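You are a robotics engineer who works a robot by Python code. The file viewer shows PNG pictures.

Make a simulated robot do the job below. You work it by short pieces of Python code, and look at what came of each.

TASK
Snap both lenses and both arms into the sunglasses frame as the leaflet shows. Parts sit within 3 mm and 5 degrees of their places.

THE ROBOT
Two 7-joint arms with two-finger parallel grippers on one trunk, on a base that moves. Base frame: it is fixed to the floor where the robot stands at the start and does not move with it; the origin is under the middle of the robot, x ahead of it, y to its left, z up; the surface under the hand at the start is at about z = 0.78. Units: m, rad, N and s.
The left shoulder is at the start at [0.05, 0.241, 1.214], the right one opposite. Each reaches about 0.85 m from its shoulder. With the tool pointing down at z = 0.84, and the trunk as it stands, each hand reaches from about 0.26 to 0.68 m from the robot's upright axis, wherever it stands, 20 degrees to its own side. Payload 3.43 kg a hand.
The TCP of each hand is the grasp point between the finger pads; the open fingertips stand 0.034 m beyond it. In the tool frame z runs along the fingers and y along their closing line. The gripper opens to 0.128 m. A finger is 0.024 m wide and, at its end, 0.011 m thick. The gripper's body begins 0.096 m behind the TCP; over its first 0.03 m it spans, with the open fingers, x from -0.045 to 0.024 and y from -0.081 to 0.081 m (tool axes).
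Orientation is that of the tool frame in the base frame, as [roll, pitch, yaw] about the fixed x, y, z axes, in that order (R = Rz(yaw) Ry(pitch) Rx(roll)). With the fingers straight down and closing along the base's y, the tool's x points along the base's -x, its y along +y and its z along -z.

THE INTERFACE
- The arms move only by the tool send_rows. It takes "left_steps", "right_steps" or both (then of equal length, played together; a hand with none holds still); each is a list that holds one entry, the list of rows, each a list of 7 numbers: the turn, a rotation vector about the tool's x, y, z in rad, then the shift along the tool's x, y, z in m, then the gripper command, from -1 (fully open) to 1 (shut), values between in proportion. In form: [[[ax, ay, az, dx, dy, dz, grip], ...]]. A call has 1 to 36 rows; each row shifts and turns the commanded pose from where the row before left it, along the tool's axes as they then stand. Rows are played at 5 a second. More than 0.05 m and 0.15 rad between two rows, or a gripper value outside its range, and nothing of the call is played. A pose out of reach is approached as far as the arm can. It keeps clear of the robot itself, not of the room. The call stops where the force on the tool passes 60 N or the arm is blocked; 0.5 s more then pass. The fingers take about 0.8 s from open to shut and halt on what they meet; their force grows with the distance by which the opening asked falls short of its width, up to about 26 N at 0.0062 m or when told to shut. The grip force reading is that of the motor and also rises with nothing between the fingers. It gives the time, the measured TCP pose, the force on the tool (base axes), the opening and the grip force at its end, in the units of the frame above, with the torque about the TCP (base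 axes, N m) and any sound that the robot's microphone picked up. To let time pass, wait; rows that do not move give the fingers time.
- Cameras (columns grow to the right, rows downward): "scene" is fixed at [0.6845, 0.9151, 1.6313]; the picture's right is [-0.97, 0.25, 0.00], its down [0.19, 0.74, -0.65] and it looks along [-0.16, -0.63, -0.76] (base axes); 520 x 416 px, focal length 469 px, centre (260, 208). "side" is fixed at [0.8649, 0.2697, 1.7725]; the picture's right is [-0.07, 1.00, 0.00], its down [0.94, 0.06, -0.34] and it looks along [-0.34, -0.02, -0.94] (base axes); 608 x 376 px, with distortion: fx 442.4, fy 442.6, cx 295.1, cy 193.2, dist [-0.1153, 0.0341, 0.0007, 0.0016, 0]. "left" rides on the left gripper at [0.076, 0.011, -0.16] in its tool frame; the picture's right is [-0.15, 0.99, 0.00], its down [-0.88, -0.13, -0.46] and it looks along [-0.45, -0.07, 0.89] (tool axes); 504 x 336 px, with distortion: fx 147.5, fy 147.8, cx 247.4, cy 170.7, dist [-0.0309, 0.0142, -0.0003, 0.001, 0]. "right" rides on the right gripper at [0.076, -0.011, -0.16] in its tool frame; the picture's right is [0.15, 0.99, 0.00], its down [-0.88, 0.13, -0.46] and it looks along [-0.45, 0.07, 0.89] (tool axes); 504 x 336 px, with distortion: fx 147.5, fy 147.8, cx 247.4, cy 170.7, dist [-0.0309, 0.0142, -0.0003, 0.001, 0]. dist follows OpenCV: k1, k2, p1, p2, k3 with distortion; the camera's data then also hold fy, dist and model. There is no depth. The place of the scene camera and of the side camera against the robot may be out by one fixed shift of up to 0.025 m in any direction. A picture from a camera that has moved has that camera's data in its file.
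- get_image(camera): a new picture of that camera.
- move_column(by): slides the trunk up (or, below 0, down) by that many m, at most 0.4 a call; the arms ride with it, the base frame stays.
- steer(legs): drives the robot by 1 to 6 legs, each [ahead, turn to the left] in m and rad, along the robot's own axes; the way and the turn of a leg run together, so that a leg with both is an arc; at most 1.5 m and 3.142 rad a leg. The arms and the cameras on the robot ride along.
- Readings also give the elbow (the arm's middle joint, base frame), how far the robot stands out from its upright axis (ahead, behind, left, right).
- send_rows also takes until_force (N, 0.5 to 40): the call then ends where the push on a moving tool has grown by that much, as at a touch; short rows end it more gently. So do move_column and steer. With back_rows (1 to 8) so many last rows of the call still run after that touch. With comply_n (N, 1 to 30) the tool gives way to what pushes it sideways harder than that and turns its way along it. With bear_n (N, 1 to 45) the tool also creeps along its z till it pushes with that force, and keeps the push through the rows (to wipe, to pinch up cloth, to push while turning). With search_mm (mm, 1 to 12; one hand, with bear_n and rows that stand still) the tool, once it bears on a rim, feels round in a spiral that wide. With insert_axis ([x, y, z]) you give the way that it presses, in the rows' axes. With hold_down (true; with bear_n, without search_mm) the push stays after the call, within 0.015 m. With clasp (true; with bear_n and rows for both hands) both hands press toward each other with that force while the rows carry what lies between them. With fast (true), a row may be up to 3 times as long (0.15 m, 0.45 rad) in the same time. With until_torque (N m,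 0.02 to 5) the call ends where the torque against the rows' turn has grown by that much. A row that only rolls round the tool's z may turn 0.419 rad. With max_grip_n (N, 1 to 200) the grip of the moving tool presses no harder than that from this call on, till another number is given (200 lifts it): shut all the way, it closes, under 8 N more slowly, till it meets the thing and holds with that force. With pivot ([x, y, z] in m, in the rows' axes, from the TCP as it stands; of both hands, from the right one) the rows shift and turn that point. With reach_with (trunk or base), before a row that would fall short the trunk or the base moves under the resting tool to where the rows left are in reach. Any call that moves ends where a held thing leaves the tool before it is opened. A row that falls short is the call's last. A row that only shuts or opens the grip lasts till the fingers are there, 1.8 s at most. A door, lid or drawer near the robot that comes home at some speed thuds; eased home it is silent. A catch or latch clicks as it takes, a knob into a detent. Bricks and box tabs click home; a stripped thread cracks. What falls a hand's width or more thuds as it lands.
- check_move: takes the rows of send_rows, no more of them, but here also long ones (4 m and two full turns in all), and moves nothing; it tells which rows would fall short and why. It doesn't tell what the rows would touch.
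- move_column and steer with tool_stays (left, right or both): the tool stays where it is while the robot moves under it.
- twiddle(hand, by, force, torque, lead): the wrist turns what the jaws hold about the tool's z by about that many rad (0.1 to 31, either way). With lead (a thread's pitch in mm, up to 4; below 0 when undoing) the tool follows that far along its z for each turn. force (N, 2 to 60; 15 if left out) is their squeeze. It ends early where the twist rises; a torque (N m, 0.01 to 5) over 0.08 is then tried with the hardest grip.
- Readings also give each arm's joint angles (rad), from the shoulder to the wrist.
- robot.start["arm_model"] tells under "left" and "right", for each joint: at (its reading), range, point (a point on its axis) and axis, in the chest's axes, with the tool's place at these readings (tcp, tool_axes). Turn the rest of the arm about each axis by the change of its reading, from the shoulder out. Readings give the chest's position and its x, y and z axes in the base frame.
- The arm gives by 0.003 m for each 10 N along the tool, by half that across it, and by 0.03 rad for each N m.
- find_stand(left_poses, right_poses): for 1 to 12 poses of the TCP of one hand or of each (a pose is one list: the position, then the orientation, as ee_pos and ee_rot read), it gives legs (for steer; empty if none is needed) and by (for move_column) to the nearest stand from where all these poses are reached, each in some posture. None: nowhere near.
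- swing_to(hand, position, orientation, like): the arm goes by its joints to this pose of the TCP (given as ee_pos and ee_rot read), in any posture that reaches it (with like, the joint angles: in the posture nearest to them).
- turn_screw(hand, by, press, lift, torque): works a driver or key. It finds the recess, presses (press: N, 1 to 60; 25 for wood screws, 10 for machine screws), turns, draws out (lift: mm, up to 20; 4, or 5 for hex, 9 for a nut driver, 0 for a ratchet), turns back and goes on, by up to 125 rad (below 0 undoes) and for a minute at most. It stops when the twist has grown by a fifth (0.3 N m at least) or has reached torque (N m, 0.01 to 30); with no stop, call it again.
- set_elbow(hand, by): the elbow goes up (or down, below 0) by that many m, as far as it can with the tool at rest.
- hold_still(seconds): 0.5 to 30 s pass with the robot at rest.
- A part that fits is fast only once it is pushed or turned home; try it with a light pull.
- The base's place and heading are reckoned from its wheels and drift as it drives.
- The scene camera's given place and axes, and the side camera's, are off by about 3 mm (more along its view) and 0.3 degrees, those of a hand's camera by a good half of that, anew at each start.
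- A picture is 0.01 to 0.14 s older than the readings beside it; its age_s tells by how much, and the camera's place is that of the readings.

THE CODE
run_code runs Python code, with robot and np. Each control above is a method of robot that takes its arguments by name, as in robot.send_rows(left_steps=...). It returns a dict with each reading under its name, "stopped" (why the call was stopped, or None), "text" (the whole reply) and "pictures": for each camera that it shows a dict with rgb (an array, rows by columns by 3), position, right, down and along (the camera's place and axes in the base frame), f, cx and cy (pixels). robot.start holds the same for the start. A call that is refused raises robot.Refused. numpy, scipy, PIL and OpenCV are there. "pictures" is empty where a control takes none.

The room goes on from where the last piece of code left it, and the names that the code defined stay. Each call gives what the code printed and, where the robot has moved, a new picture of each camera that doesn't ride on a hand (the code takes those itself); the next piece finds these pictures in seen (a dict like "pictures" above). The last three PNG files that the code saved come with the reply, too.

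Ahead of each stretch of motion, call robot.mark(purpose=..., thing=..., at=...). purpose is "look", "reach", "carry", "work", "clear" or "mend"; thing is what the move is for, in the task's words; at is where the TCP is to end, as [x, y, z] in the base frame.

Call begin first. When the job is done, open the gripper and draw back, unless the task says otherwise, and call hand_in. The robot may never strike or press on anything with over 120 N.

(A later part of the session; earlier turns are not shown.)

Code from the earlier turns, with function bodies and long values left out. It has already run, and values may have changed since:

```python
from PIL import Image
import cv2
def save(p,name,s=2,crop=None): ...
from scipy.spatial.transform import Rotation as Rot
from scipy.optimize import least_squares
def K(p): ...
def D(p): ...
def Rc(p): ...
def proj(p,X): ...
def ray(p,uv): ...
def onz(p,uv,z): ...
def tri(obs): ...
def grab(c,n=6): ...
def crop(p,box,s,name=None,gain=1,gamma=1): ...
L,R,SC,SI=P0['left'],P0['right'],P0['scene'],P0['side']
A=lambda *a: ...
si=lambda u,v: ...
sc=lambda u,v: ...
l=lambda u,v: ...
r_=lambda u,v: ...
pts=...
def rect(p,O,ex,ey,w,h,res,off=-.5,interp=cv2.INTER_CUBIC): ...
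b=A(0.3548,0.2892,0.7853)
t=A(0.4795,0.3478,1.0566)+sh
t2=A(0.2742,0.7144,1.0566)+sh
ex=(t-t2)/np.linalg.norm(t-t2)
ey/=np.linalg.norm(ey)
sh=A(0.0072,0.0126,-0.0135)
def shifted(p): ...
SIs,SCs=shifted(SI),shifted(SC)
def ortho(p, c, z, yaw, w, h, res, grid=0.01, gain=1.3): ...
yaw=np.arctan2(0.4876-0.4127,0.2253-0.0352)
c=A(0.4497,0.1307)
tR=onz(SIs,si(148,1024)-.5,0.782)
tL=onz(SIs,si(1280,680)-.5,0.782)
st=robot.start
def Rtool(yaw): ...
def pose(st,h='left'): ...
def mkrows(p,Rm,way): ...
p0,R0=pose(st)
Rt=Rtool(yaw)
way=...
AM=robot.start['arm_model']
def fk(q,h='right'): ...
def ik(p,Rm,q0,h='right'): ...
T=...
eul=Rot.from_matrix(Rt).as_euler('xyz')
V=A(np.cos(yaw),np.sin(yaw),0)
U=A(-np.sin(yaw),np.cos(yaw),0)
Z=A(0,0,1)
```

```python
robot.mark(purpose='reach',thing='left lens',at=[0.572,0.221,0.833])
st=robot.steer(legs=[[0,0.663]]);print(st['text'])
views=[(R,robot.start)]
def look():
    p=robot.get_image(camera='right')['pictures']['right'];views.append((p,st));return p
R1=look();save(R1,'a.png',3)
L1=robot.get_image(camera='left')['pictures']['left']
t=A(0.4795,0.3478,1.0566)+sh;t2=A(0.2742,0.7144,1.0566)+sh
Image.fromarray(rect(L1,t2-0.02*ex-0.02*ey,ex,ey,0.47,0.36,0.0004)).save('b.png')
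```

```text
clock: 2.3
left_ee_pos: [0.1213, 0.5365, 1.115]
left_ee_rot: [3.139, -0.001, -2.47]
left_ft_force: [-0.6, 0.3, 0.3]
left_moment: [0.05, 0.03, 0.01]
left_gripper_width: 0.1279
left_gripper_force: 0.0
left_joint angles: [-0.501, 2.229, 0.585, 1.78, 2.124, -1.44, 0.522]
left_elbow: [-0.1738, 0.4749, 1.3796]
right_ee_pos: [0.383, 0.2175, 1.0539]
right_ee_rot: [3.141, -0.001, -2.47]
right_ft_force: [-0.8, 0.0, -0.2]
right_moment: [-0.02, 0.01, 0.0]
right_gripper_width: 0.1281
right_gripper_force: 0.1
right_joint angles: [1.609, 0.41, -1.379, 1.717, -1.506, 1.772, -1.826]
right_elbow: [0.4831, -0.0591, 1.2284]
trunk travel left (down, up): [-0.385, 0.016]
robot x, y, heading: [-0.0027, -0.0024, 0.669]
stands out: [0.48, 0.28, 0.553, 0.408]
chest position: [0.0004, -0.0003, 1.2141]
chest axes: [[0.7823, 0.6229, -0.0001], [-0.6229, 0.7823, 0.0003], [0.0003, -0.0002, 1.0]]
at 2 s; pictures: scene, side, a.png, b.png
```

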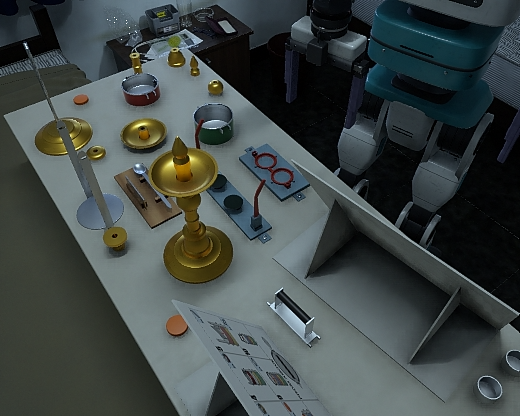

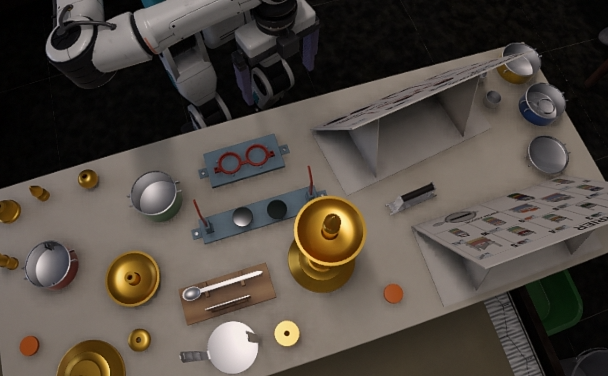

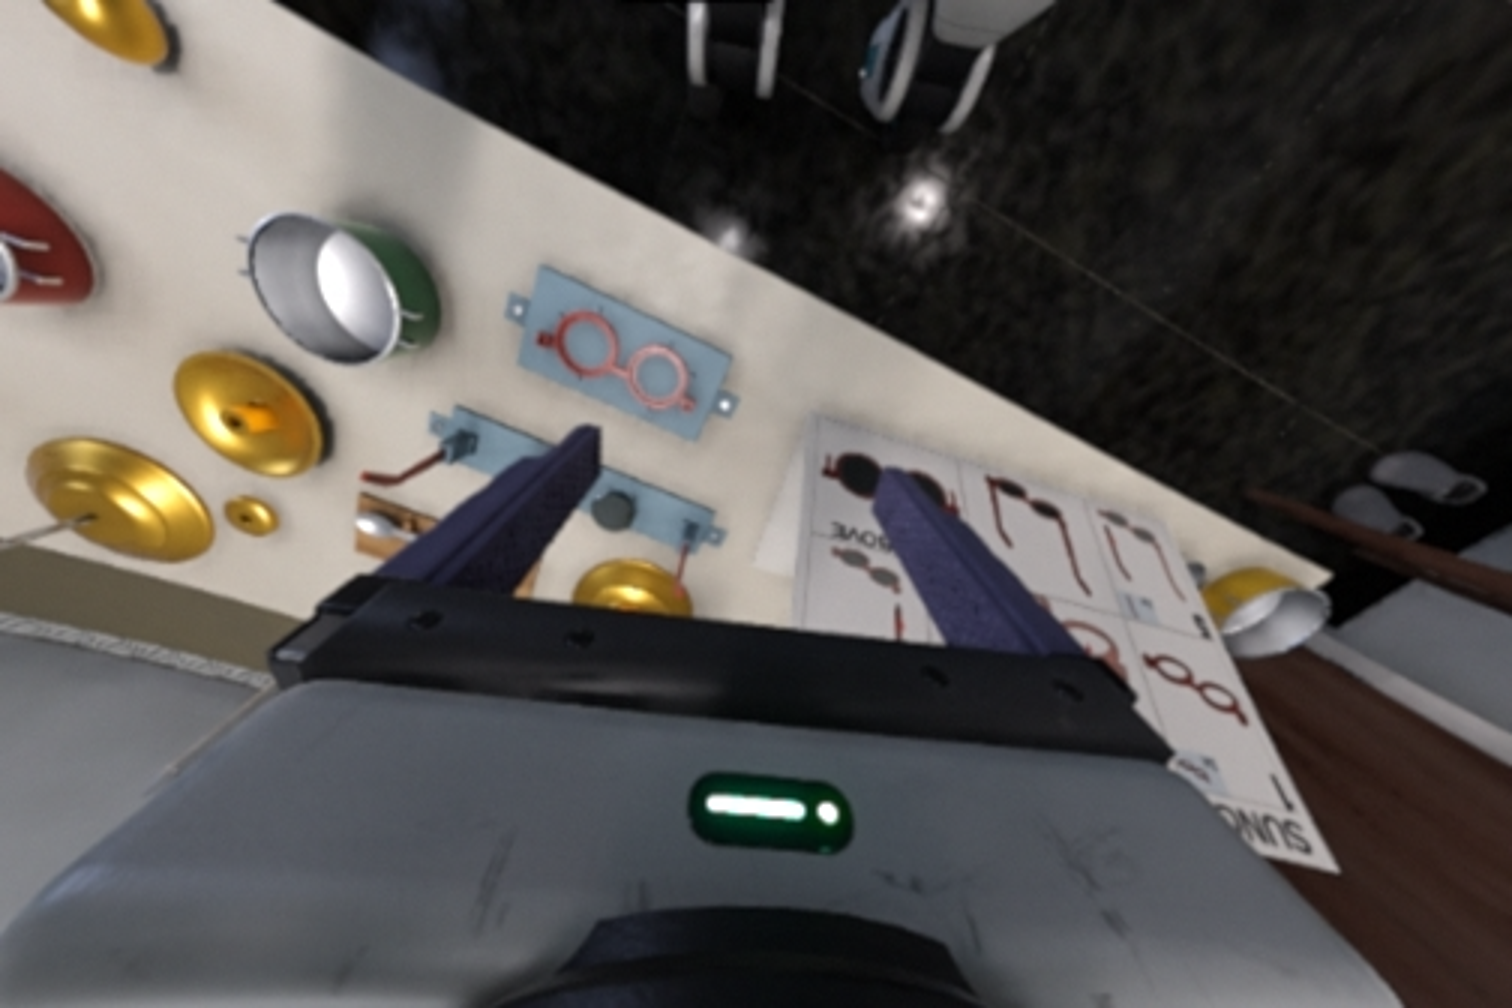

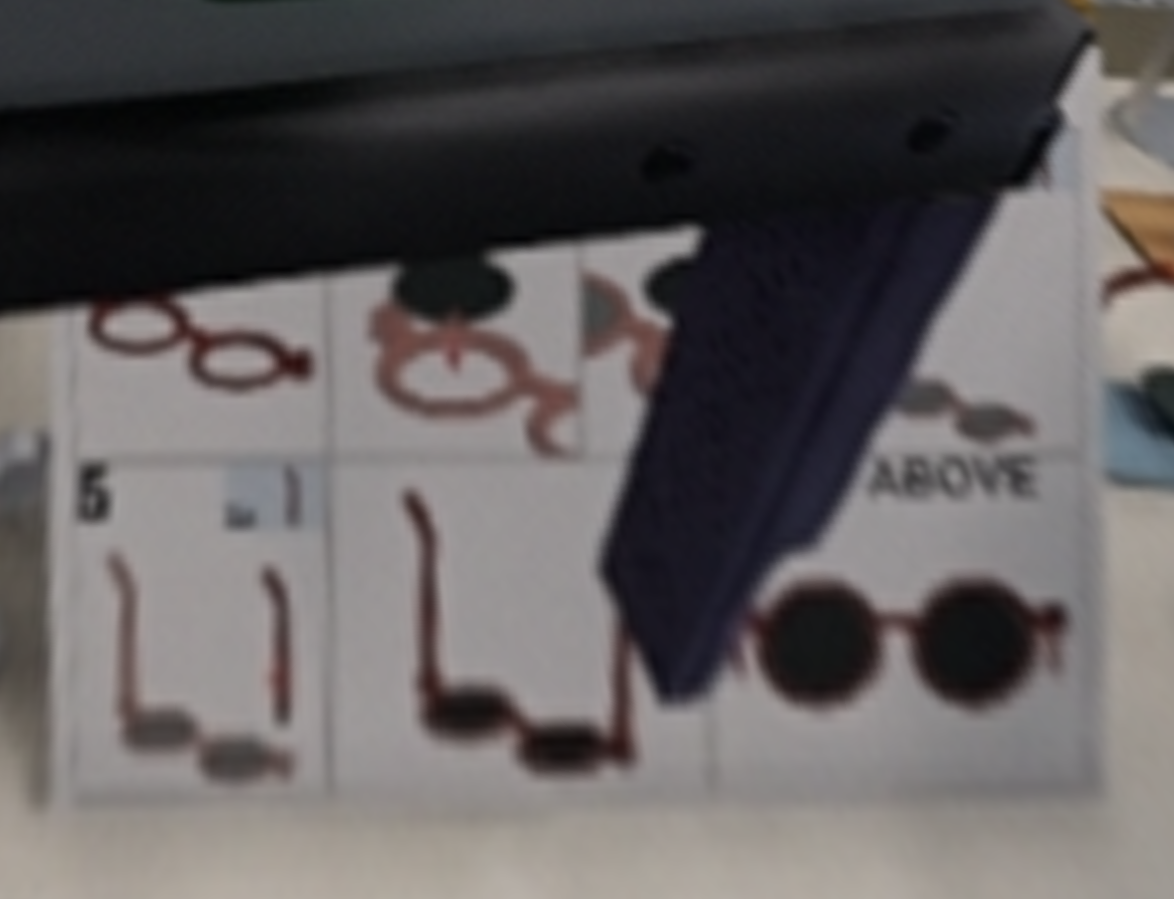

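```python
from scipy.spatial.transform import Slerp
G=lambda w:float(np.clip(1-2*w/0.128,-1,1))
def bez(ctrl,s):
    P=[np.array(c,float) for c in ctrl]
    while len(P)>1:P=[(1-s)*a+s*b for a,b in zip(P[:-1],P[1:])]
    return P[0]
def plan(ctrl,Rg,g,n,g0=None,start=None):
    p,Rm=start if start else pose(st,'right')
    sl=Slerp([0,1],Rot.from_matrix([Rm,Rg]))
    ss=np.linspace(0,1,200);pp=np.array([bez([p]+list(ctrl),s) for s in ss]);d=np.r_[0,np.cumsum(np.linalg.norm(np.diff(pp,axis=0),axis=1))]
    way=[]
    for i in range(1,n+1):
        x=i/n;e=0.5-0.5*np.cos(np.pi*x);e=0.75*e+0.25*x
        s=np.interp(e*d[-1],d,ss) if d[-1]>1e-9 else e
        way.append((bez([p]+list(ctrl),s),sl(min(1,e*1.3)).as_matrix(),g if g0 is None else g0+(g-g0)*min(1,e*1.5)))
    return mkrows(p,Rm,way),way
def show(st):
    p,Rm=pose(st,'right')
    print('t',st['clock'],'stop',st['stopped'],'pos',p,'v,u',round(p@V,4),round(p@U,4),'roterr',Rot.from_matrix(Rm@Rt.T).as_rotvec().round(4),'F',st['right_ft_force'],'M',st['right_moment'],'w',st['right_gripper_width'],st['right_gripper_force'],'elbow',st['right_elbow'],'chest',st['chest position'],st['robot x, y, heading'])
    known=('clock','left_','right_','trunk','robot x','stands','chest')
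    for ln in st['text'].splitlines():
        if not ln.startswith(known):print('  >',ln)
def send(rows,**k):
    global st
    st=robot.send_rows(right_steps=[rows],**k);show(st);return st
# odometry check with this view
for n,uv,X in [('scrR',(518,310),(0.4876,0.0352,0.782)),('scrL',(725,405),(0.4127,0.2253,0.782)),('trayL',(715,535),(0.5226,0.322,0.782)),('trayR',(438,424),(0.6346,0.0394,0.782))]:
    print(n,(onz(R1,A(*uv)/3-.5,0.782)-X).round(4))
rows,way=plan([A(0.50,0.19,0.96),A(0.5716,0.2205,0.872)],Rt,G(0.068),11,g0=-1)
print(np.array([w[0] for w in way]).round(3))
c=robot.check_move(right_steps=[rows]);print(c['text'])
if 'short' not in c['text']:
    send(rows);R2=look();save(R2,'a.png',3);crop(R2,(150,0,350,190),7,'b.png')
```

```text
scrR [0.0014 0.001  0.    ]
scrL [ 0.0004 -0.0009  0.    ]
trayL [ 0.0001 -0.0008  0.    ]
trayR [0.0017 0.0007 0.    ]
[[0.391 0.216 1.048]
 [0.404 0.213 1.037]
 [0.423 0.21  1.021]
 [0.445 0.207 1.002]
 [0.47  0.205 0.979]
 [0.495 0.205 0.956]
 [0.518 0.206 0.932]
 [0.538 0.21  0.911]
 [0.554 0.214 0.893]
 [0.565 0.218 0.88 ]
 [0.572 0.22  0.872]]
every row is in reach
t 5.0 stop None pos [0.5711 0.2214 0.8725] v,u 0.6125 -0.0034 roterr [0.0007 0.0024 0.0043] F [0.3, 0.3, -0.3] M [0.01, -0.01, 0.03] w 0.0682 0.0 elbow [0.478, -0.063, 1.147] chest [0.0001, -0.0001, 1.2141] [-0.0027, -0.0024, 0.67]
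  > right joints allow a turn about the tool's z of: [5.236, -0.698]
at 5 s; pictures: scene, side, a.png, b.png
```

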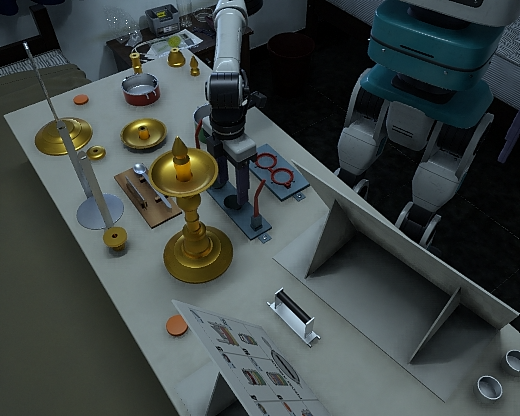

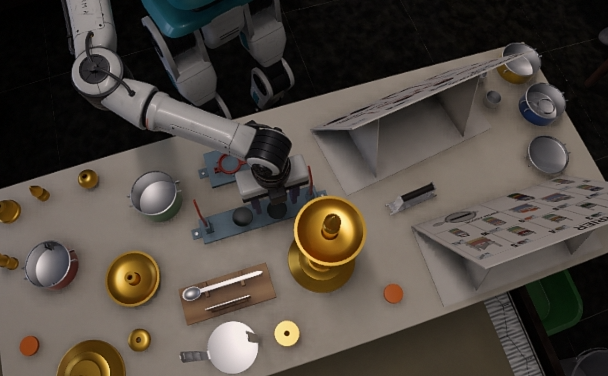

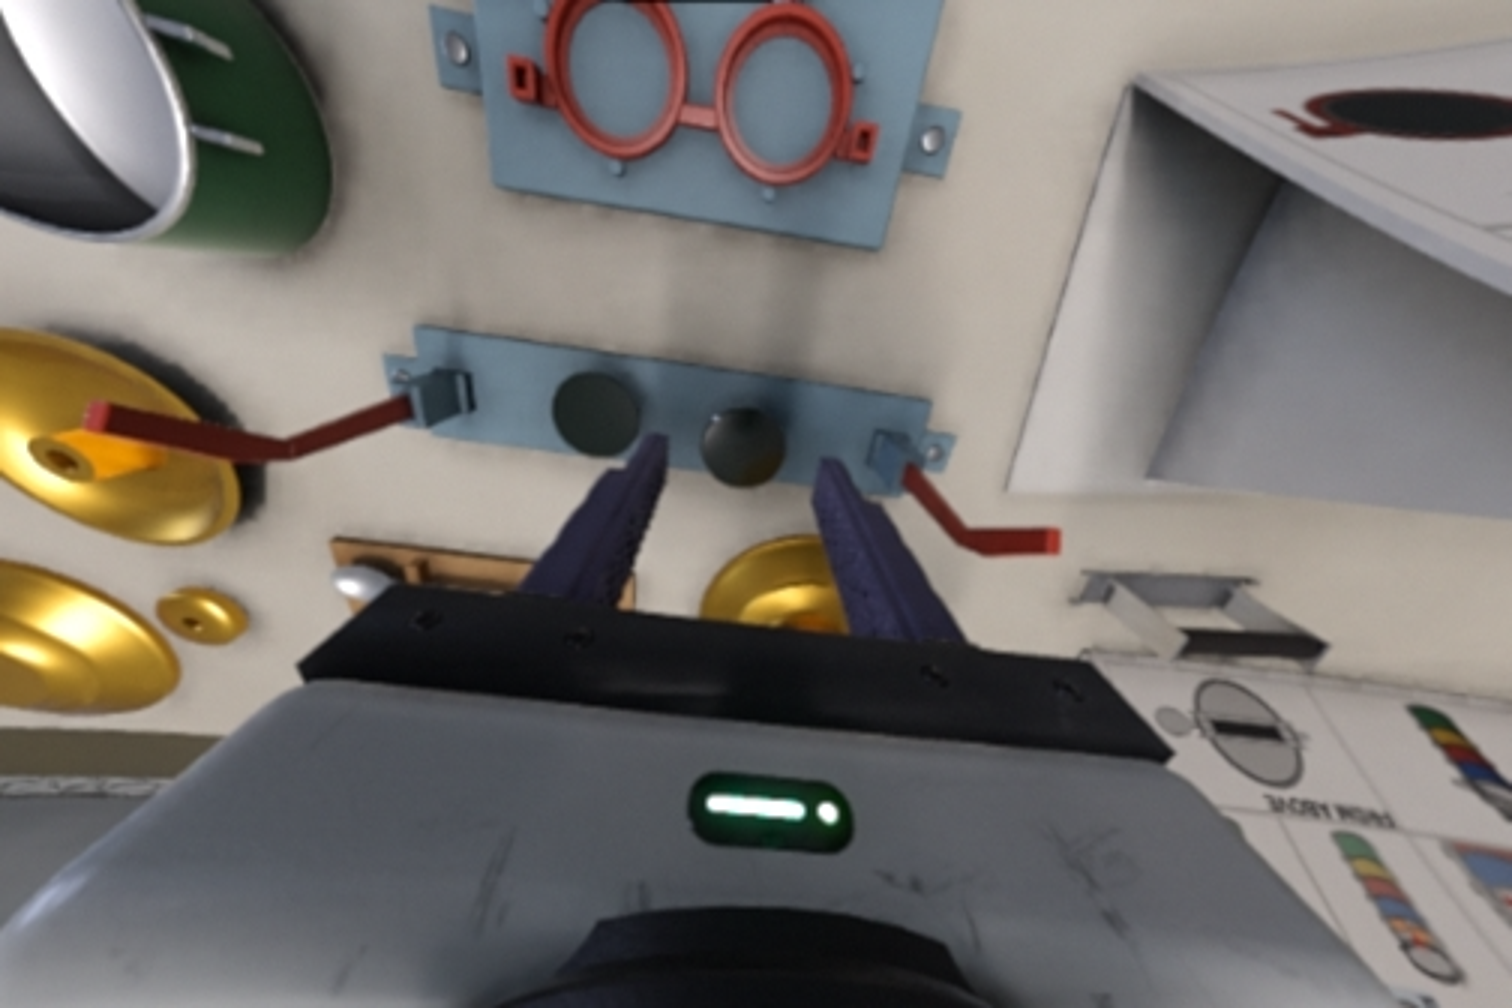

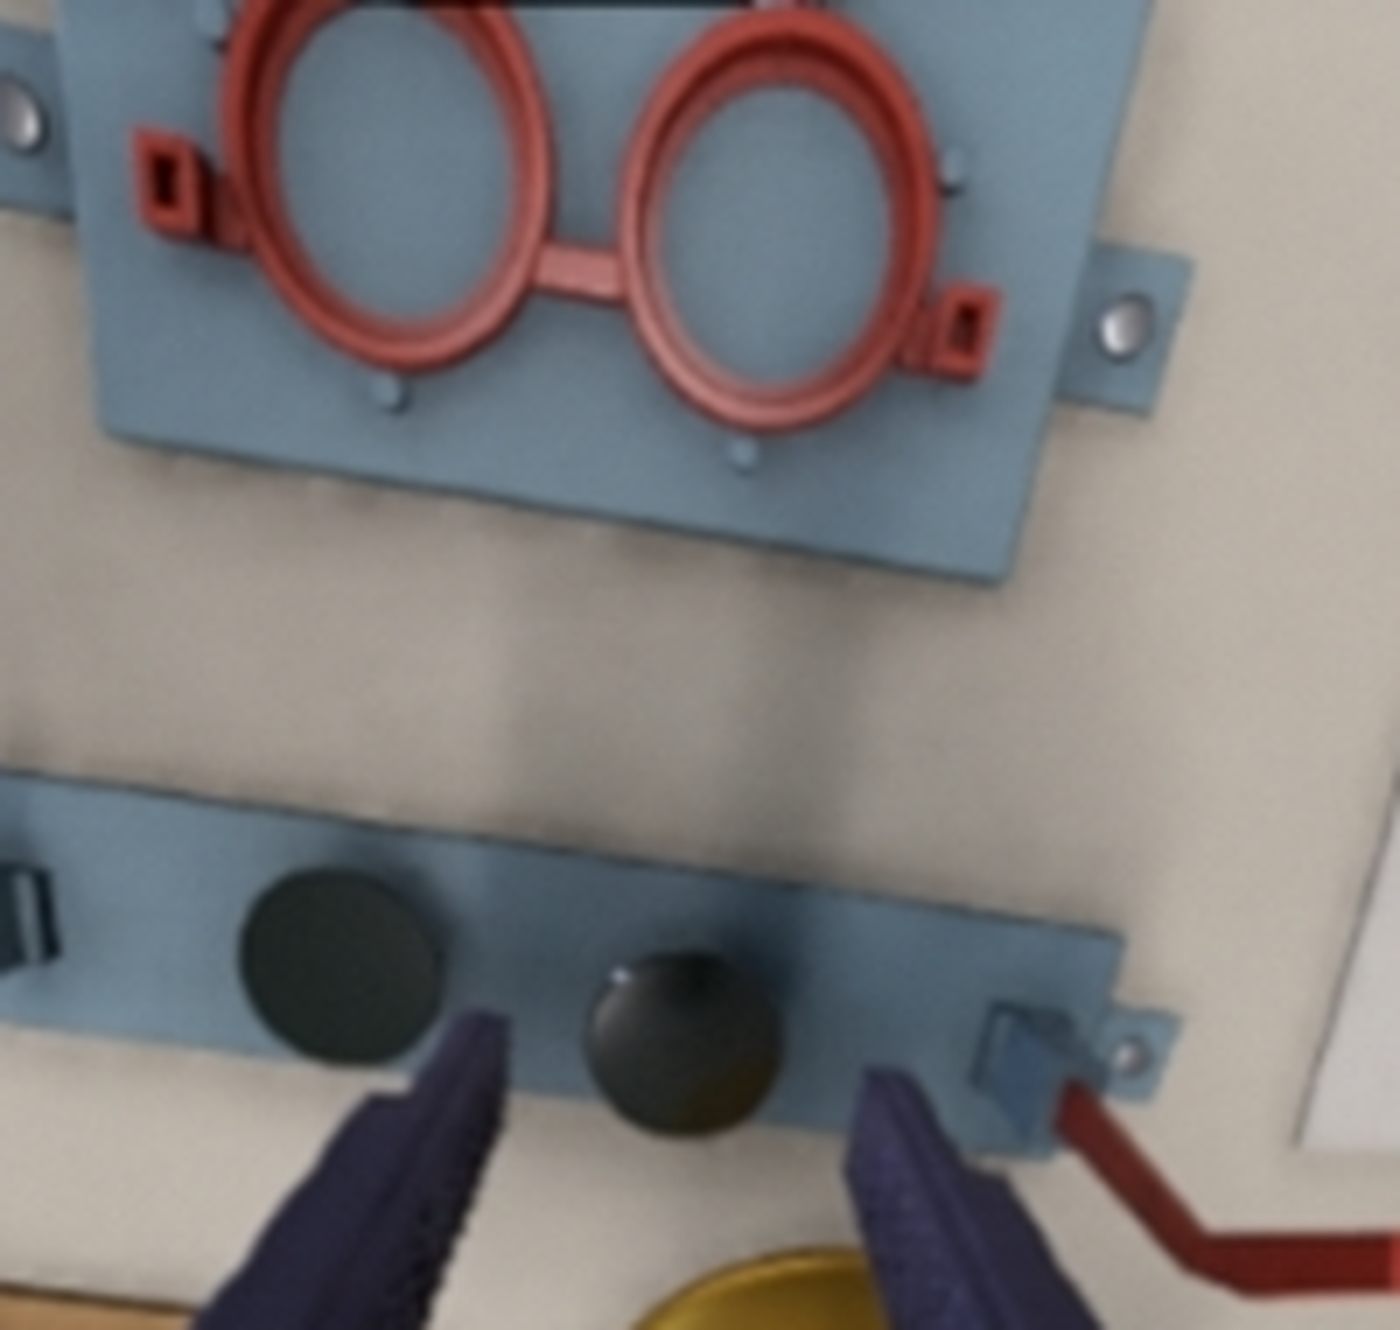

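```python
Image.fromarray(ortho(R2,A(0.4497,0.1307),0.795,yaw,0.24,0.12,0.00015)).save('a.png')
ct=(tR+tL)/2;print(ct@V,ct@U,A(0.4497,0.1307,0)@V,A(0.4497,0.1307,0)@U)
Image.fromarray(np.vstack([ortho(p,ct,0.786,yaw,0.34,0.09,0.00022) for p in (R2,R1,SIs,SCs)])).save('b.png')
S2=seen['scene']
crop(S2,(200,160,280,240),16,'c.png',2,0.8)
```

```text
0.6048446945752178 -0.04404754252932429 0.4663070224595126 -0.04324743697542732
at 5 s; pictures: a.png, b.png, c.png
```

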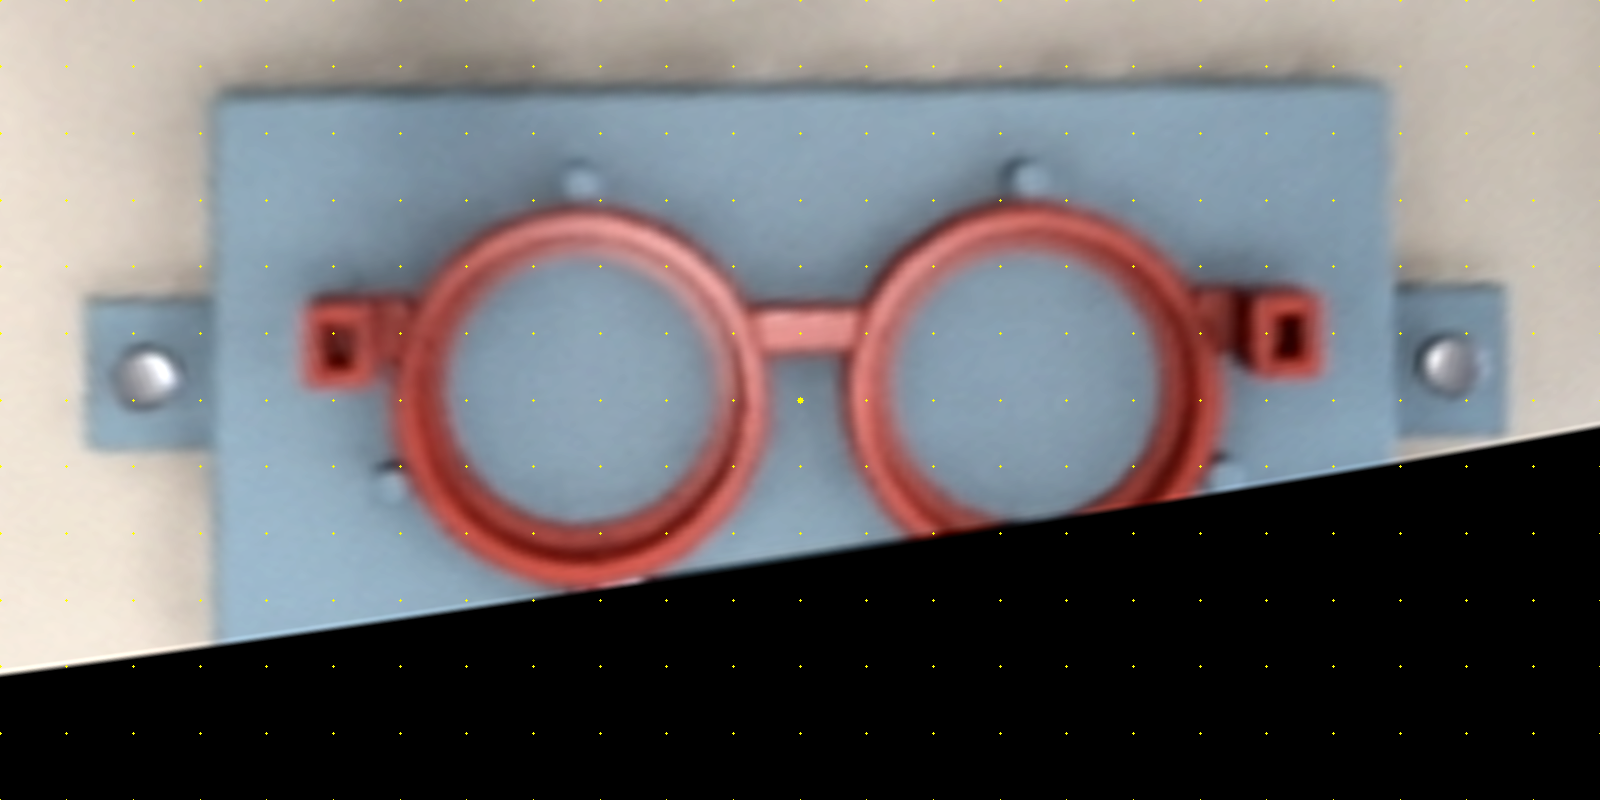

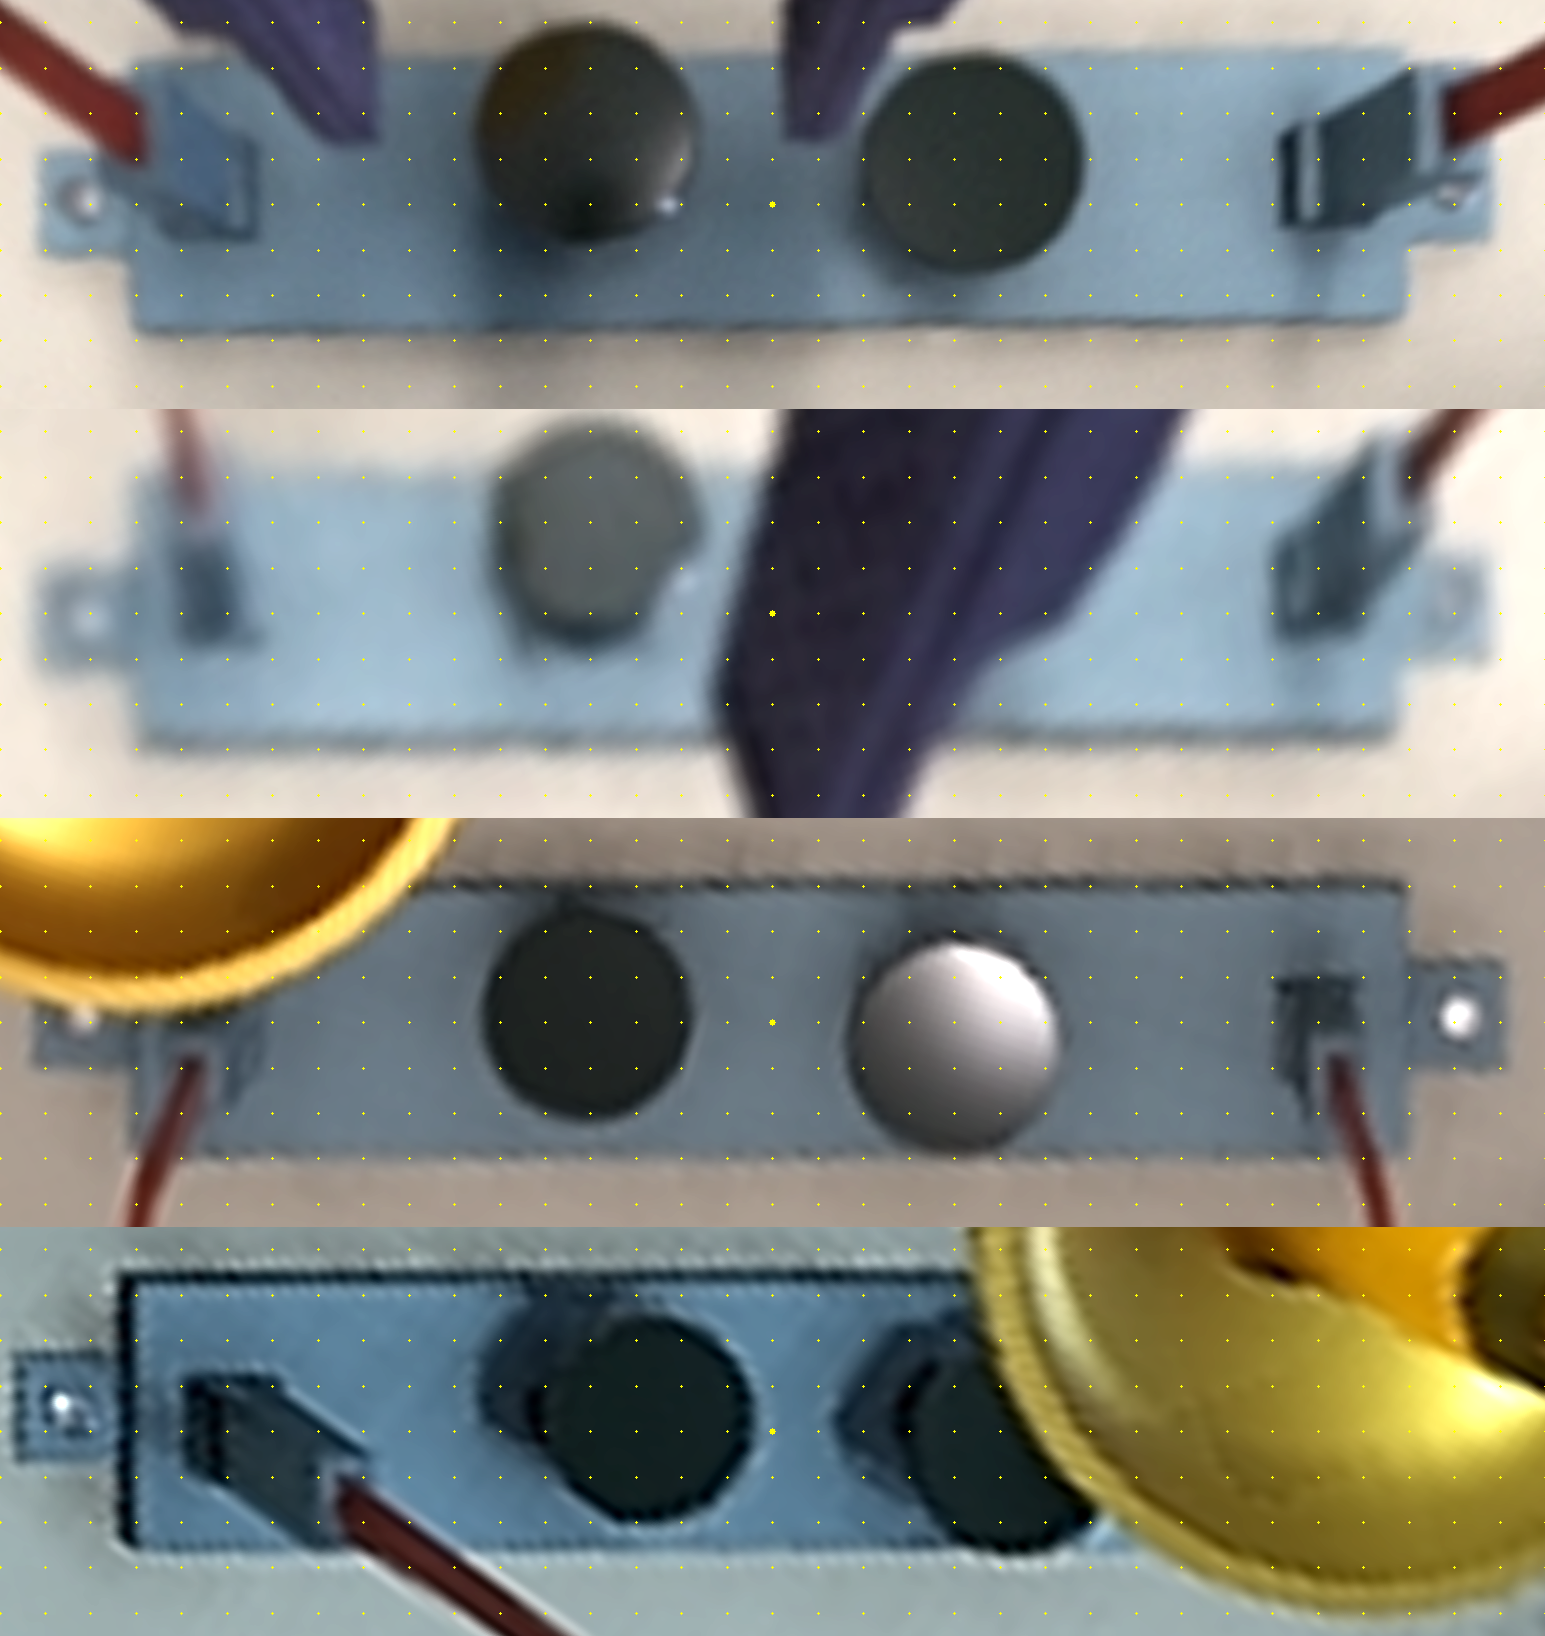

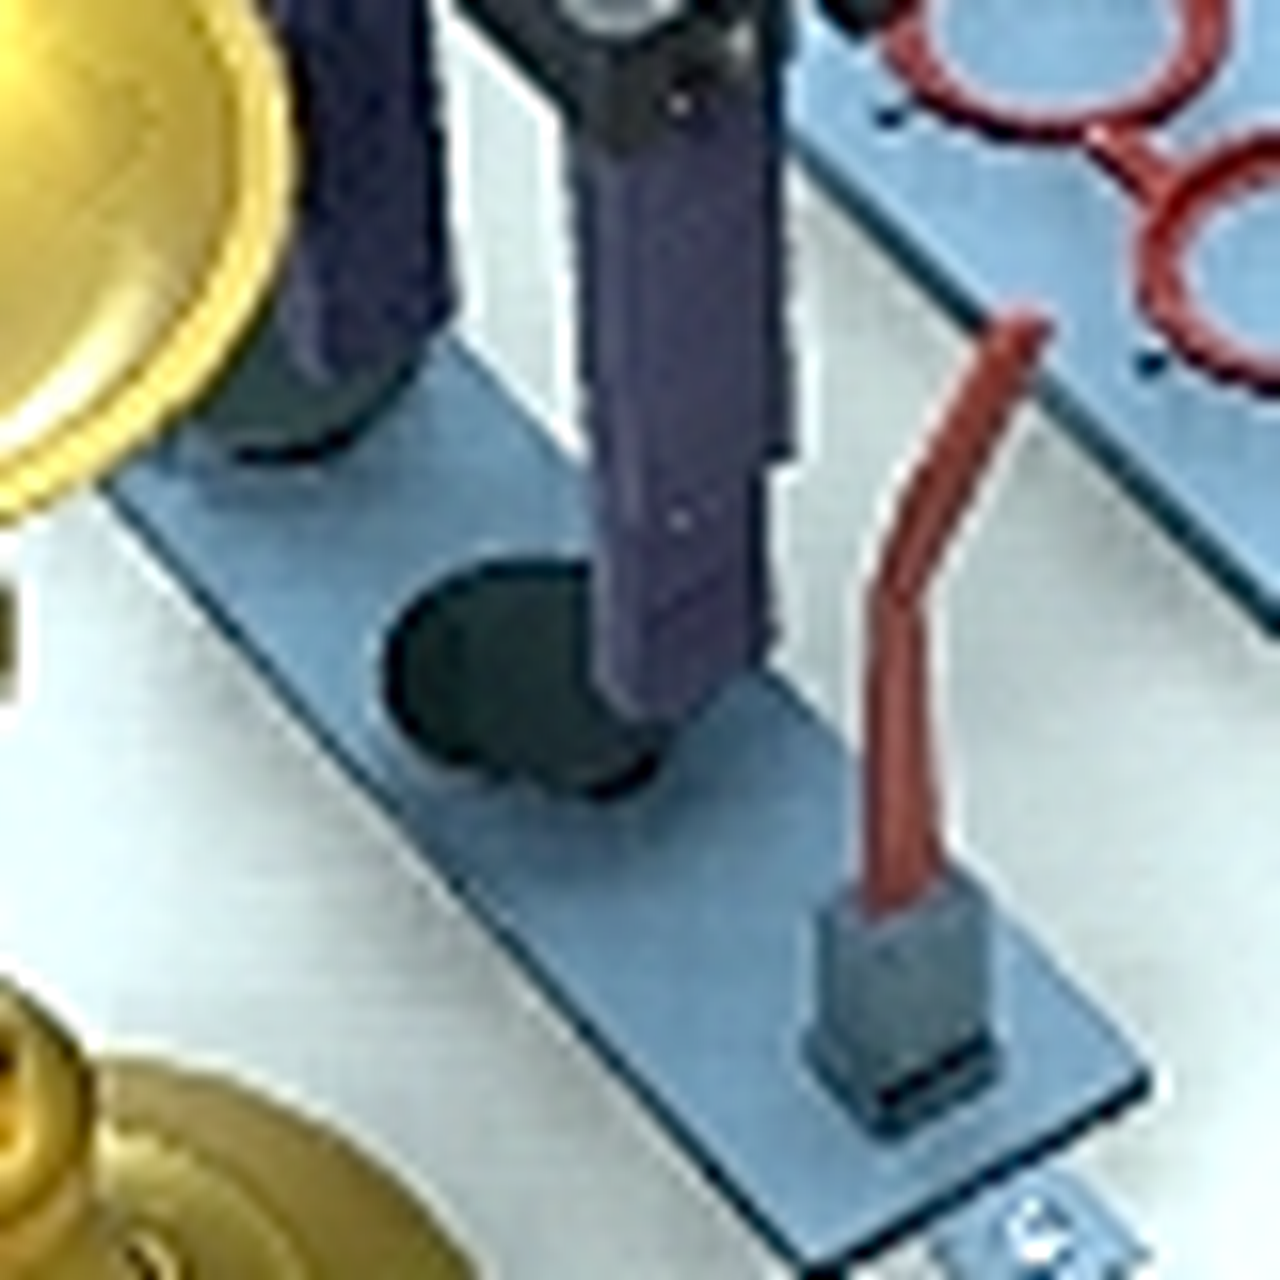

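```python
import time,os
print(os.cpu_count())
src=r'''
W=dict(zt=0.78,jv=0.4663,ju=-0.0432,jy=0.,ja=0.045,jb=0.091,jh=0.008,tabl=0.022,tabw=0.012,tabh=0.002,
 fv=0.4668,fu=-0.0437,fy=0.,fs=0.0335,ro=0.028,ri=0.0235,rl=0.0205,fh=0.007,lh=0.002,bv=0.009,bw=0.003,bh=0.005,
 su=0.070,sv=0.009,sa=0.0065,sb=0.005,sh=0.015,ha=0.004,hb=0.002,
 tv=0.605,tu=-0.044,ty=0.,ta=0.03,tb=0.14,th=0.006,
 l0v=0.6126,l0u=-0.0044,l1v=0.605,l1u=-0.0835,lr=0.0225,lz=0.0205,lt=0.003,pr=0.015,
 h0v=0.605,h0u=0.077,h1v=0.605,h1u=-0.165,hoa=0.011,hob=0.008,hoh=0.045,hba=0.011,hbb=0.011,hbh=0.011,
 a0v=0.605,a0u=0.077,a0p=0.,a0r=0.,a0y=0.,a1v=0.605,a1u=-0.165,a1p=0.,a1r=0.,a1y=0.,at=0.002,aw0=0.005,aw1=0.003,aw2=0.003,akz=0.11,atz=0.15,atv=-0.022)
SIG={k:0.003 for k in W}
for k in ['jy','fy','ty','a0p','a0r','a1p','a1r','a0y','a1y']:SIG[k]=0.03
SIG['zt']=0.004;SIG['lt']=0.001;SIG['tabh']=0.0007
for c,s1,s2 in [('R',0.0015,0.003),('L',0.0015,0.003),('C',0.003,0.005),('S',0.003,0.005)]:
    for i in range(6):W[c+str(i)]=0.;SIG[c+str(i)]=s1 if i<3 else s2
for i in range(3):W['sh%d'%i]=sh[i];SIG['sh%d'%i]=0.02
W.update(o0=0.,o1=0.,o2=0.,ppx=0.,ppy=0.);SIG.update(o0=0.003,o1=0.003,o2=0.01,ppx=0.4,ppy=0.4)
W0=dict(W)
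B=np.stack([V,U,Z],1)
def cam(w,vw):
    p=vw['p'];c=vw['c'];q=dict(p)
    Rm=Rc(p);u_,_,v_=np.linalg.svd(Rm);Rm=u_@v_
    pos=p['position']+Rm@A(w[c+'0'],w[c+'1'],w[c+'2']);Rm=Rm@Rot.from_rotvec([w[c+'3'],w[c+'4'],w[c+'5']]).as_matrix()
    if c in 'CS':pos=pos+A(w['sh0'],w['sh1'],w['sh2'])
    if vw.get('old'):
        Ro=Rot.from_rotvec([0,0,w['o2']]).as_matrix();pos=Ro@pos+A(w['o0'],w['o1'],0);Rm=Ro@Rm
    q['cx']=p['cx']+w['ppx'];q['cy']=p['cy']+w['ppy']
    pos=B.T@pos;Rm=B.T@Rm
    q['position']=pos;q['right'],q['down'],q['along']=Rm.T
    return q   # in (v,u,z) axes
def rz(a):return np.array([[np.cos(a),-np.sin(a),0],[np.sin(a),np.cos(a),0],[0,0,1]])
def rectp(v,u,a,b,z):return np.array([[v-a,u-b,z],[v+a,u-b,z],[v+a,u+b,z],[v-a,u+b,z]])
NA=48;ang_=np.arange(NA)*2*np.pi/NA
def circ(v,u,r,z):return np.stack([v+r*np.cos(ang_),u+r*np.sin(ang_),np.full(NA,z)],1)
class Ren:
    def __init__(s,q,box,ss,lab):
        s.q=q;s.box=box;s.ss=ss;s.lab=lab;s.im=np.zeros(((box[3]-box[1])*ss,(box[2]-box[0])*ss),np.uint16)
    def id(s,n):return s.lab.setdefault(n,len(s.lab))
    def px(s,X):return np.clip(((proj(s.q,X)-s.box[:2])+.5)*s.ss-.5,-2e4,2e4)
    def fill(s,P,n):
        if P is not None and len(P)>2:cv2.fillPoly(s.im,[np.round(P*16).astype(np.int32)],s.id(n),shift=4)
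    def sub(s,X,k):
        if k==1:return X
        t=np.arange(k)[None,:,None]/k
        return (X[:,None]*(1-t)+np.roll(X,-1,0)[:,None]*t).reshape(-1,3)
    def prism(s,lo,hi,n,grp=1,k=1,top=True):
        N=len(lo);nl=np.roll(lo,-1,0);nh=np.roll(hi,-1,0)
        vis=(np.cross(nl-lo,hi-lo)*(s.q['position']-lo)).sum(1)>0
        if k==1:a=s.px(lo);b=s.px(hi)
        for i in range(N):
            s.id(n+'s%d'%(i//grp))
            if vis[i]:
                j=(i+1)%N
                s.fill(np.array([a[i],a[j],b[j],b[i]]) if k==1 else s.px(s.sub(np.array([lo[i],nl[i],nh[i],hi[i]]),k)),n+'s%d'%(i//grp))
        if top:s.fill(s.px(s.sub(hi,k)),n+'t')
    def fan(s,P,n,m,clip=None):
        c=P.mean(0);g=len(P)//m
        for i in range(m):
            Q=np.vstack([c,P[np.arange(i*g,i*g+g+1)%len(P)]]);s.id(n+str(i))
            s.fill(Q if clip is None else inter(Q,clip),n+str(i))
def inter(a,b):
    if a is None or b is None:return None
    ar,P=cv2.intersectConvexConvex(cv2.convexHull(a.astype(np.float32)),cv2.convexHull(b.astype(np.float32)))
    return None if P is None or ar<=0 else P.reshape(-1,2).astype(float)
def temple(r,w,T,n,z0):
    t=w['at'];zk=w['akz']-0.045;zt=w['atz']-0.045
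    w0=w['aw0']+(w['aw1']-w['aw0'])*z0/zk
    r.prism(T(rectp(0,0,w0,t,z0)),T(rectp(0,0,w['aw1'],t,zk)),n+'a',k=3)
    r.prism(T(rectp(0,0,w['aw1'],t,zk)),T(rectp(w['atv'],0,w['aw2'],t,zt)),n+'b',k=3)
def draw(w,vw):
    q=cam(w,vw);r=Ren(q,vw['box'],vw['ss'],vw.setdefault('lab',{'table':0}));zt=w['zt']
    for n,a in (('j','j'),('t','t')):
        T=lambda X:X@rz(w[a+'y']).T+A(w[a+'v'],w[a+'u'],zt)
        for sg in (1,-1):
            f=lambda z:T(rectp(0,sg*(w[a+'b']+w['tabl']/2),w['tabw'],w['tabl']/2,z));r.prism(f(0),f(w['tabh']),n+'tab%d'%sg)
        f=lambda z:T(rectp(0,0,w[a+'a'],w[a+'b'],z));r.prism(f(0),f(w[a+'h']),n,k=8)
    T=lambda X:X@rz(w['fy']).T+A(w['fv'],w['fu'],zt+w['jh'])
    items=[]
    def bar(u0,u1,n):
        f=lambda z:T(rectp(w['bv'],(u0+u1)/2,w['bw'],abs(u1-u0)/2,z));r.prism(f(0),f(w['bh']),n)
    for sg in (1,-1):
        r.prism(T(circ(0,sg*w['fs'],w['ro'],0)),T(circ(0,sg*w['fs'],w['ro'],w['fh'])),'ring%d'%sg,grp=6,top=False)
    bar(-0.008,0.008,'br');bar(0.059,w['su']-w['sb'],'e1');bar(-0.059,-w['su']+w['sb'],'e-1')
    for sg in (1,-1):
        c=lambda rr,z:r.px(T(circ(0,sg*w['fs'],rr,z)));n='ring%d'%sg
        r.fan(c(w['ro'],w['fh']),n+'T',12);a=c(w['ri'],w['fh']);r.fan(a,n+'W',12)
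        r.fan(c(w['ri'],w['lh']),n+'L',8,a);b=c(w['rl'],w['lh']);r.fan(b,n+'V',4,a)
        r.fill(inter(inter(a,b),c(w['rl'],0)),n+'F')
    for sg in (1,-1):
        f=lambda z:T(rectp(w['sv'],sg*w['su'],w['sa'],w['sb'],z));r.prism(f(0),f(w['sh']),'so%d'%sg)
        r.fill(r.px(T(rectp(w['sv'],sg*w['su'],w['ha'],w['hb'],w['sh']))),'hole%d'%sg)
    for i in (0,1):
        v,u=w['l%dv'%i],w['l%du'%i];z=zt+w['lz']
        r.prism(circ(v,u,w['pr'],zt+w['th']),circ(v,u,w['pr'],z-w['lt']/2),'post%d'%i,grp=12)
        if i in vw.get('lens',(0,1)):
            r.prism(circ(v,u,w['lr'],z-w['lt']/2),circ(v,u,w['lr'],z+w['lt']/2),'lens%d'%i,grp=6,top=False)
            r.fan(r.px(circ(v,u,w['lr'],z+w['lt']/2)),'lens%ds'%i,8);r.fan(r.px(circ(v,u,0.014,z)),'lensc%d'%i,4)
        T=lambda X:X@rz(w['ty']).T+A(w['h%dv'%i],w['h%du'%i],zt)
        f=lambda z:T(rectp(0,0,w['hba'],w['hbb'],z));r.prism(f(w['th']),f(w['hbh']),'hb%d'%i)
        f=lambda z:T(rectp(0,0,w['hoa'],w['hob'],z));r.prism(f(w['hbh']),f(w['hoh']),'ho%d'%i)
        if i in vw.get('arms',(0,1)):
            Ra=Rot.from_rotvec([w['a%dr'%i],w['a%dp'%i],w['a%dy'%i]]).as_matrix()
            temple(r,w,lambda X:X@Ra.T+A(w['a%dv'%i],w['a%du'%i],zt+0.045),'arm%d'%i,w['hoh']-0.045)
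    if 'extra' in vw:vw['extra'](r,w,vw)
    return r.im
def down(im,vw):
    b=vw['box'];x=cv2.resize(im,((b[2]-b[0])*2,(b[3]-b[1])*2),interpolation=cv2.INTER_AREA)
    x=cv2.GaussianBlur(x,(0,0),vw['blur']*2)
    return cv2.resize(x,(b[2]-b[0],b[3]-b[1]),interpolation=cv2.INTER_AREA)
def shade(w,vw):
    im=draw(w,vw);col=vw['col']
    return down(np.take(col,im,axis=0,mode='clip'),vw)*vw['gain']
def fitcol(w,vw):
    im=draw(w,vw);b=vw['box'];I=vw['p']['rgb'][b[1]:b[3],b[0]:b[2]].astype(np.float32);vw['I']=I
    n=len(vw['lab']);cnt=np.bincount(im.ravel(),minlength=n);ids=np.nonzero(cnt)[0]
    C=np.stack([down((im==i).astype(np.float32),vw) for i in ids],-1)
    edge=cv2.dilate((C.max(-1)<0.97).astype(np.uint8),np.ones((3,3),np.uint8))>0
    m=edge&vw['mask'];g=np.ones(I.shape[:2]+(1,),np.float32);wt=m.astype(np.float32)
    names={i:k for k,i in vw['lab'].items()}
    def pri(k):
        if k.startswith(('ring','so','br','e1','e-1','arm','hole')) and not k.endswith('F'):return (100,40,35)
        if k.startswith('lens'):return (35,40,40)
        return (55,70,85)
    c0=np.array([pri(names[i]) for i in ids],float)
    for it in range(4):
        X=(C*g)[m];y=I[m];ww=wt[m][:,None]
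        col=np.clip(np.linalg.solve(X.T@(X*ww)+0.1*np.eye(len(ids)),X.T@(y*ww)+0.1*c0),0,255).astype(np.float32)
        M=C@col
        g=((cv2.GaussianBlur((M*I).sum(-1)*wt,(0,0),4)+1)/(cv2.GaussianBlur((M*M).sum(-1)*wt,(0,0),4)+1))[...,None]
        e=np.sqrt(((M*g-I)**2).mean(-1));sg=np.median(e[m])*1.3;wt=(m/(1+(e/(2*sg))**2)).astype(np.float32)
    full=np.array([pri(names[i]) for i in range(n)],np.float32);full[ids]=col
    vw.update(col=full,gain=g,wt=wt,m=m,sg=sg,M=M*g)
def mkview(p,c,box,st_=None,old=False,blur=0.7,ss=6,**k):
    vw=dict(p=p,c=c,box=np.array(box),old=old,blur=blur,ss=ss,st=st_,**k)
    H,Wd=p['rgb'].shape[:2];m=np.ones((H,Wd),np.uint8);q=cam(W,vw);I=p['rgb'].astype(int)
    if c in 'RL':
        h='right' if c=='R' else 'left';P_,Rm=pose(st_,h);g=st_[h+'_gripper_width']/2
        for sg in (1,-1):
            X=np.array([[x,sg*(g+y),z] for x in (-.012,.012) for y,z in ((0,.034),(.011,.034),(.016,.005),(.017,-.1),(0,-.1))])
            cv2.fillConvexPoly(m,cv2.convexHull(np.round(proj(p,X@Rm.T+P_)).astype(np.int32)),0)
        m[:2]=0;m[195:]=0
    gold=(I[...,1]>I[...,2]*1.6+8)&(I[...,0]>I[...,2]*1.8+8);m[gold]=0
    m=cv2.erode(m,np.ones((5,5),np.uint8))
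    for a in 'jt':
        for sg in (1,-1):cv2.fillConvexPoly(m,np.round(proj(q,circ(W[a+'v'],W[a+'u']+sg*(W[a+'b']+0.012),0.006,0.783))).astype(np.int32),0)
    vw['mask']=m[box[1]:box[3],box[0]:box[2]]>0
    return vw
def lin(vw,keys,step=1):
    fitcol(W,vw);m=vw['m'];sw=np.sqrt(vw['wt'][m])[:,None]/vw['sg']/4*vw.get('k',1)
    r0=((vw['M']-vw['I'])[m]*sw).ravel();J=np.zeros((len(r0),len(keys)),np.float32)
    for j,k in enumerate(keys):
        if len(k)==2 and k[0] in 'RLCS' and k[0]!=vw['c']:continue
        if k in('sh0','sh1','sh2') and vw['c'] not in 'CS':continue
        if k in('o0','o1','o2') and not vw['old']:continue
        d=0.0004
        if k in('ppx','ppy'):d=0.25
        elif (len(k)==2 and k[0] in 'RLCS' and k[1] in '345') or k=='o2':d=0.0015 if vw['c'] in 'RL' else 0.0005
        elif SIG[k]>=0.03:d=0.006
        d*=step
        a=dict(W);a[k]+=d;b=dict(W);b[k]-=d
        J[:,j]=((shade(a,vw)-shade(b,vw))[m]*sw).ravel()/(2*d)
    return J.T.astype(float)@J,J.T.astype(float)@r0
def gn(vs,keys,step=1,pri=None):
    pri=pri or W0
    H=np.diag([1/SIG[k]**2 for k in keys]);g=np.array([(W[k]-pri[k])/SIG[k]**2 for k in keys])
    for vw in vs:
        a,b=lin(vw,keys,step);H+=a;g+=b
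    d=-np.linalg.solve(H,g)
    for k,x in zip(keys,d):W[k]+=x
    print('res',[round(float(v['sg']),2) for v in vs])
    return dict(zip(keys,np.sqrt(np.diag(np.linalg.inv(H)))))
def cmp(vs,name,wd=520):
    out=[]
    for vw in vs:
        fitcol(W,vw);x=np.hstack([vw['I']*1.3,vw['M']*1.3,128+3*(vw['I']-vw['M'])*vw['m'][...,None]])
        out.append(cv2.resize(np.clip(x,0,255).astype(np.uint8),(wd*3,int(x.shape[0]*wd*3/x.shape[1])),interpolation=cv2.INTER_CUBIC))
    Image.fromarray(np.vstack(out)).save(name)
'''
exec(src)
vs=[mkview(R2,'R',(20,0,362,192),views[2][1],ss=4),mkview(R1,'R',(112,82,252,196),views[1][1]),mkview(R,'R',(262,114,396,200),robot.start,old=True),mkview(L,'L',(154,108,252,190),robot.start,old=True,blur=0.9),mkview(SI,'S',(186,128,332,248),old=True,blur=0.35),mkview(SC,'C',(190,114,314,248),old=True,blur=0.2)]
t0=time.time();cmp(vs[:3],'a.png');cmp(vs[3:],'b.png');print(time.time()-t0)
t0=time.time();shade(W,vs[0]);print(time.time()-t0,[v['sg'] for v in vs])
```

```text
2
2.000166893005371
0.017031431198120117 [np.float32(8.9815), np.float32(6.2660966), np.float32(5.04623), np.float32(5.5884237), np.float32(6.9636974), np.float32(12.087046)]
at 5 s; pictures: a.png, b.png
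```

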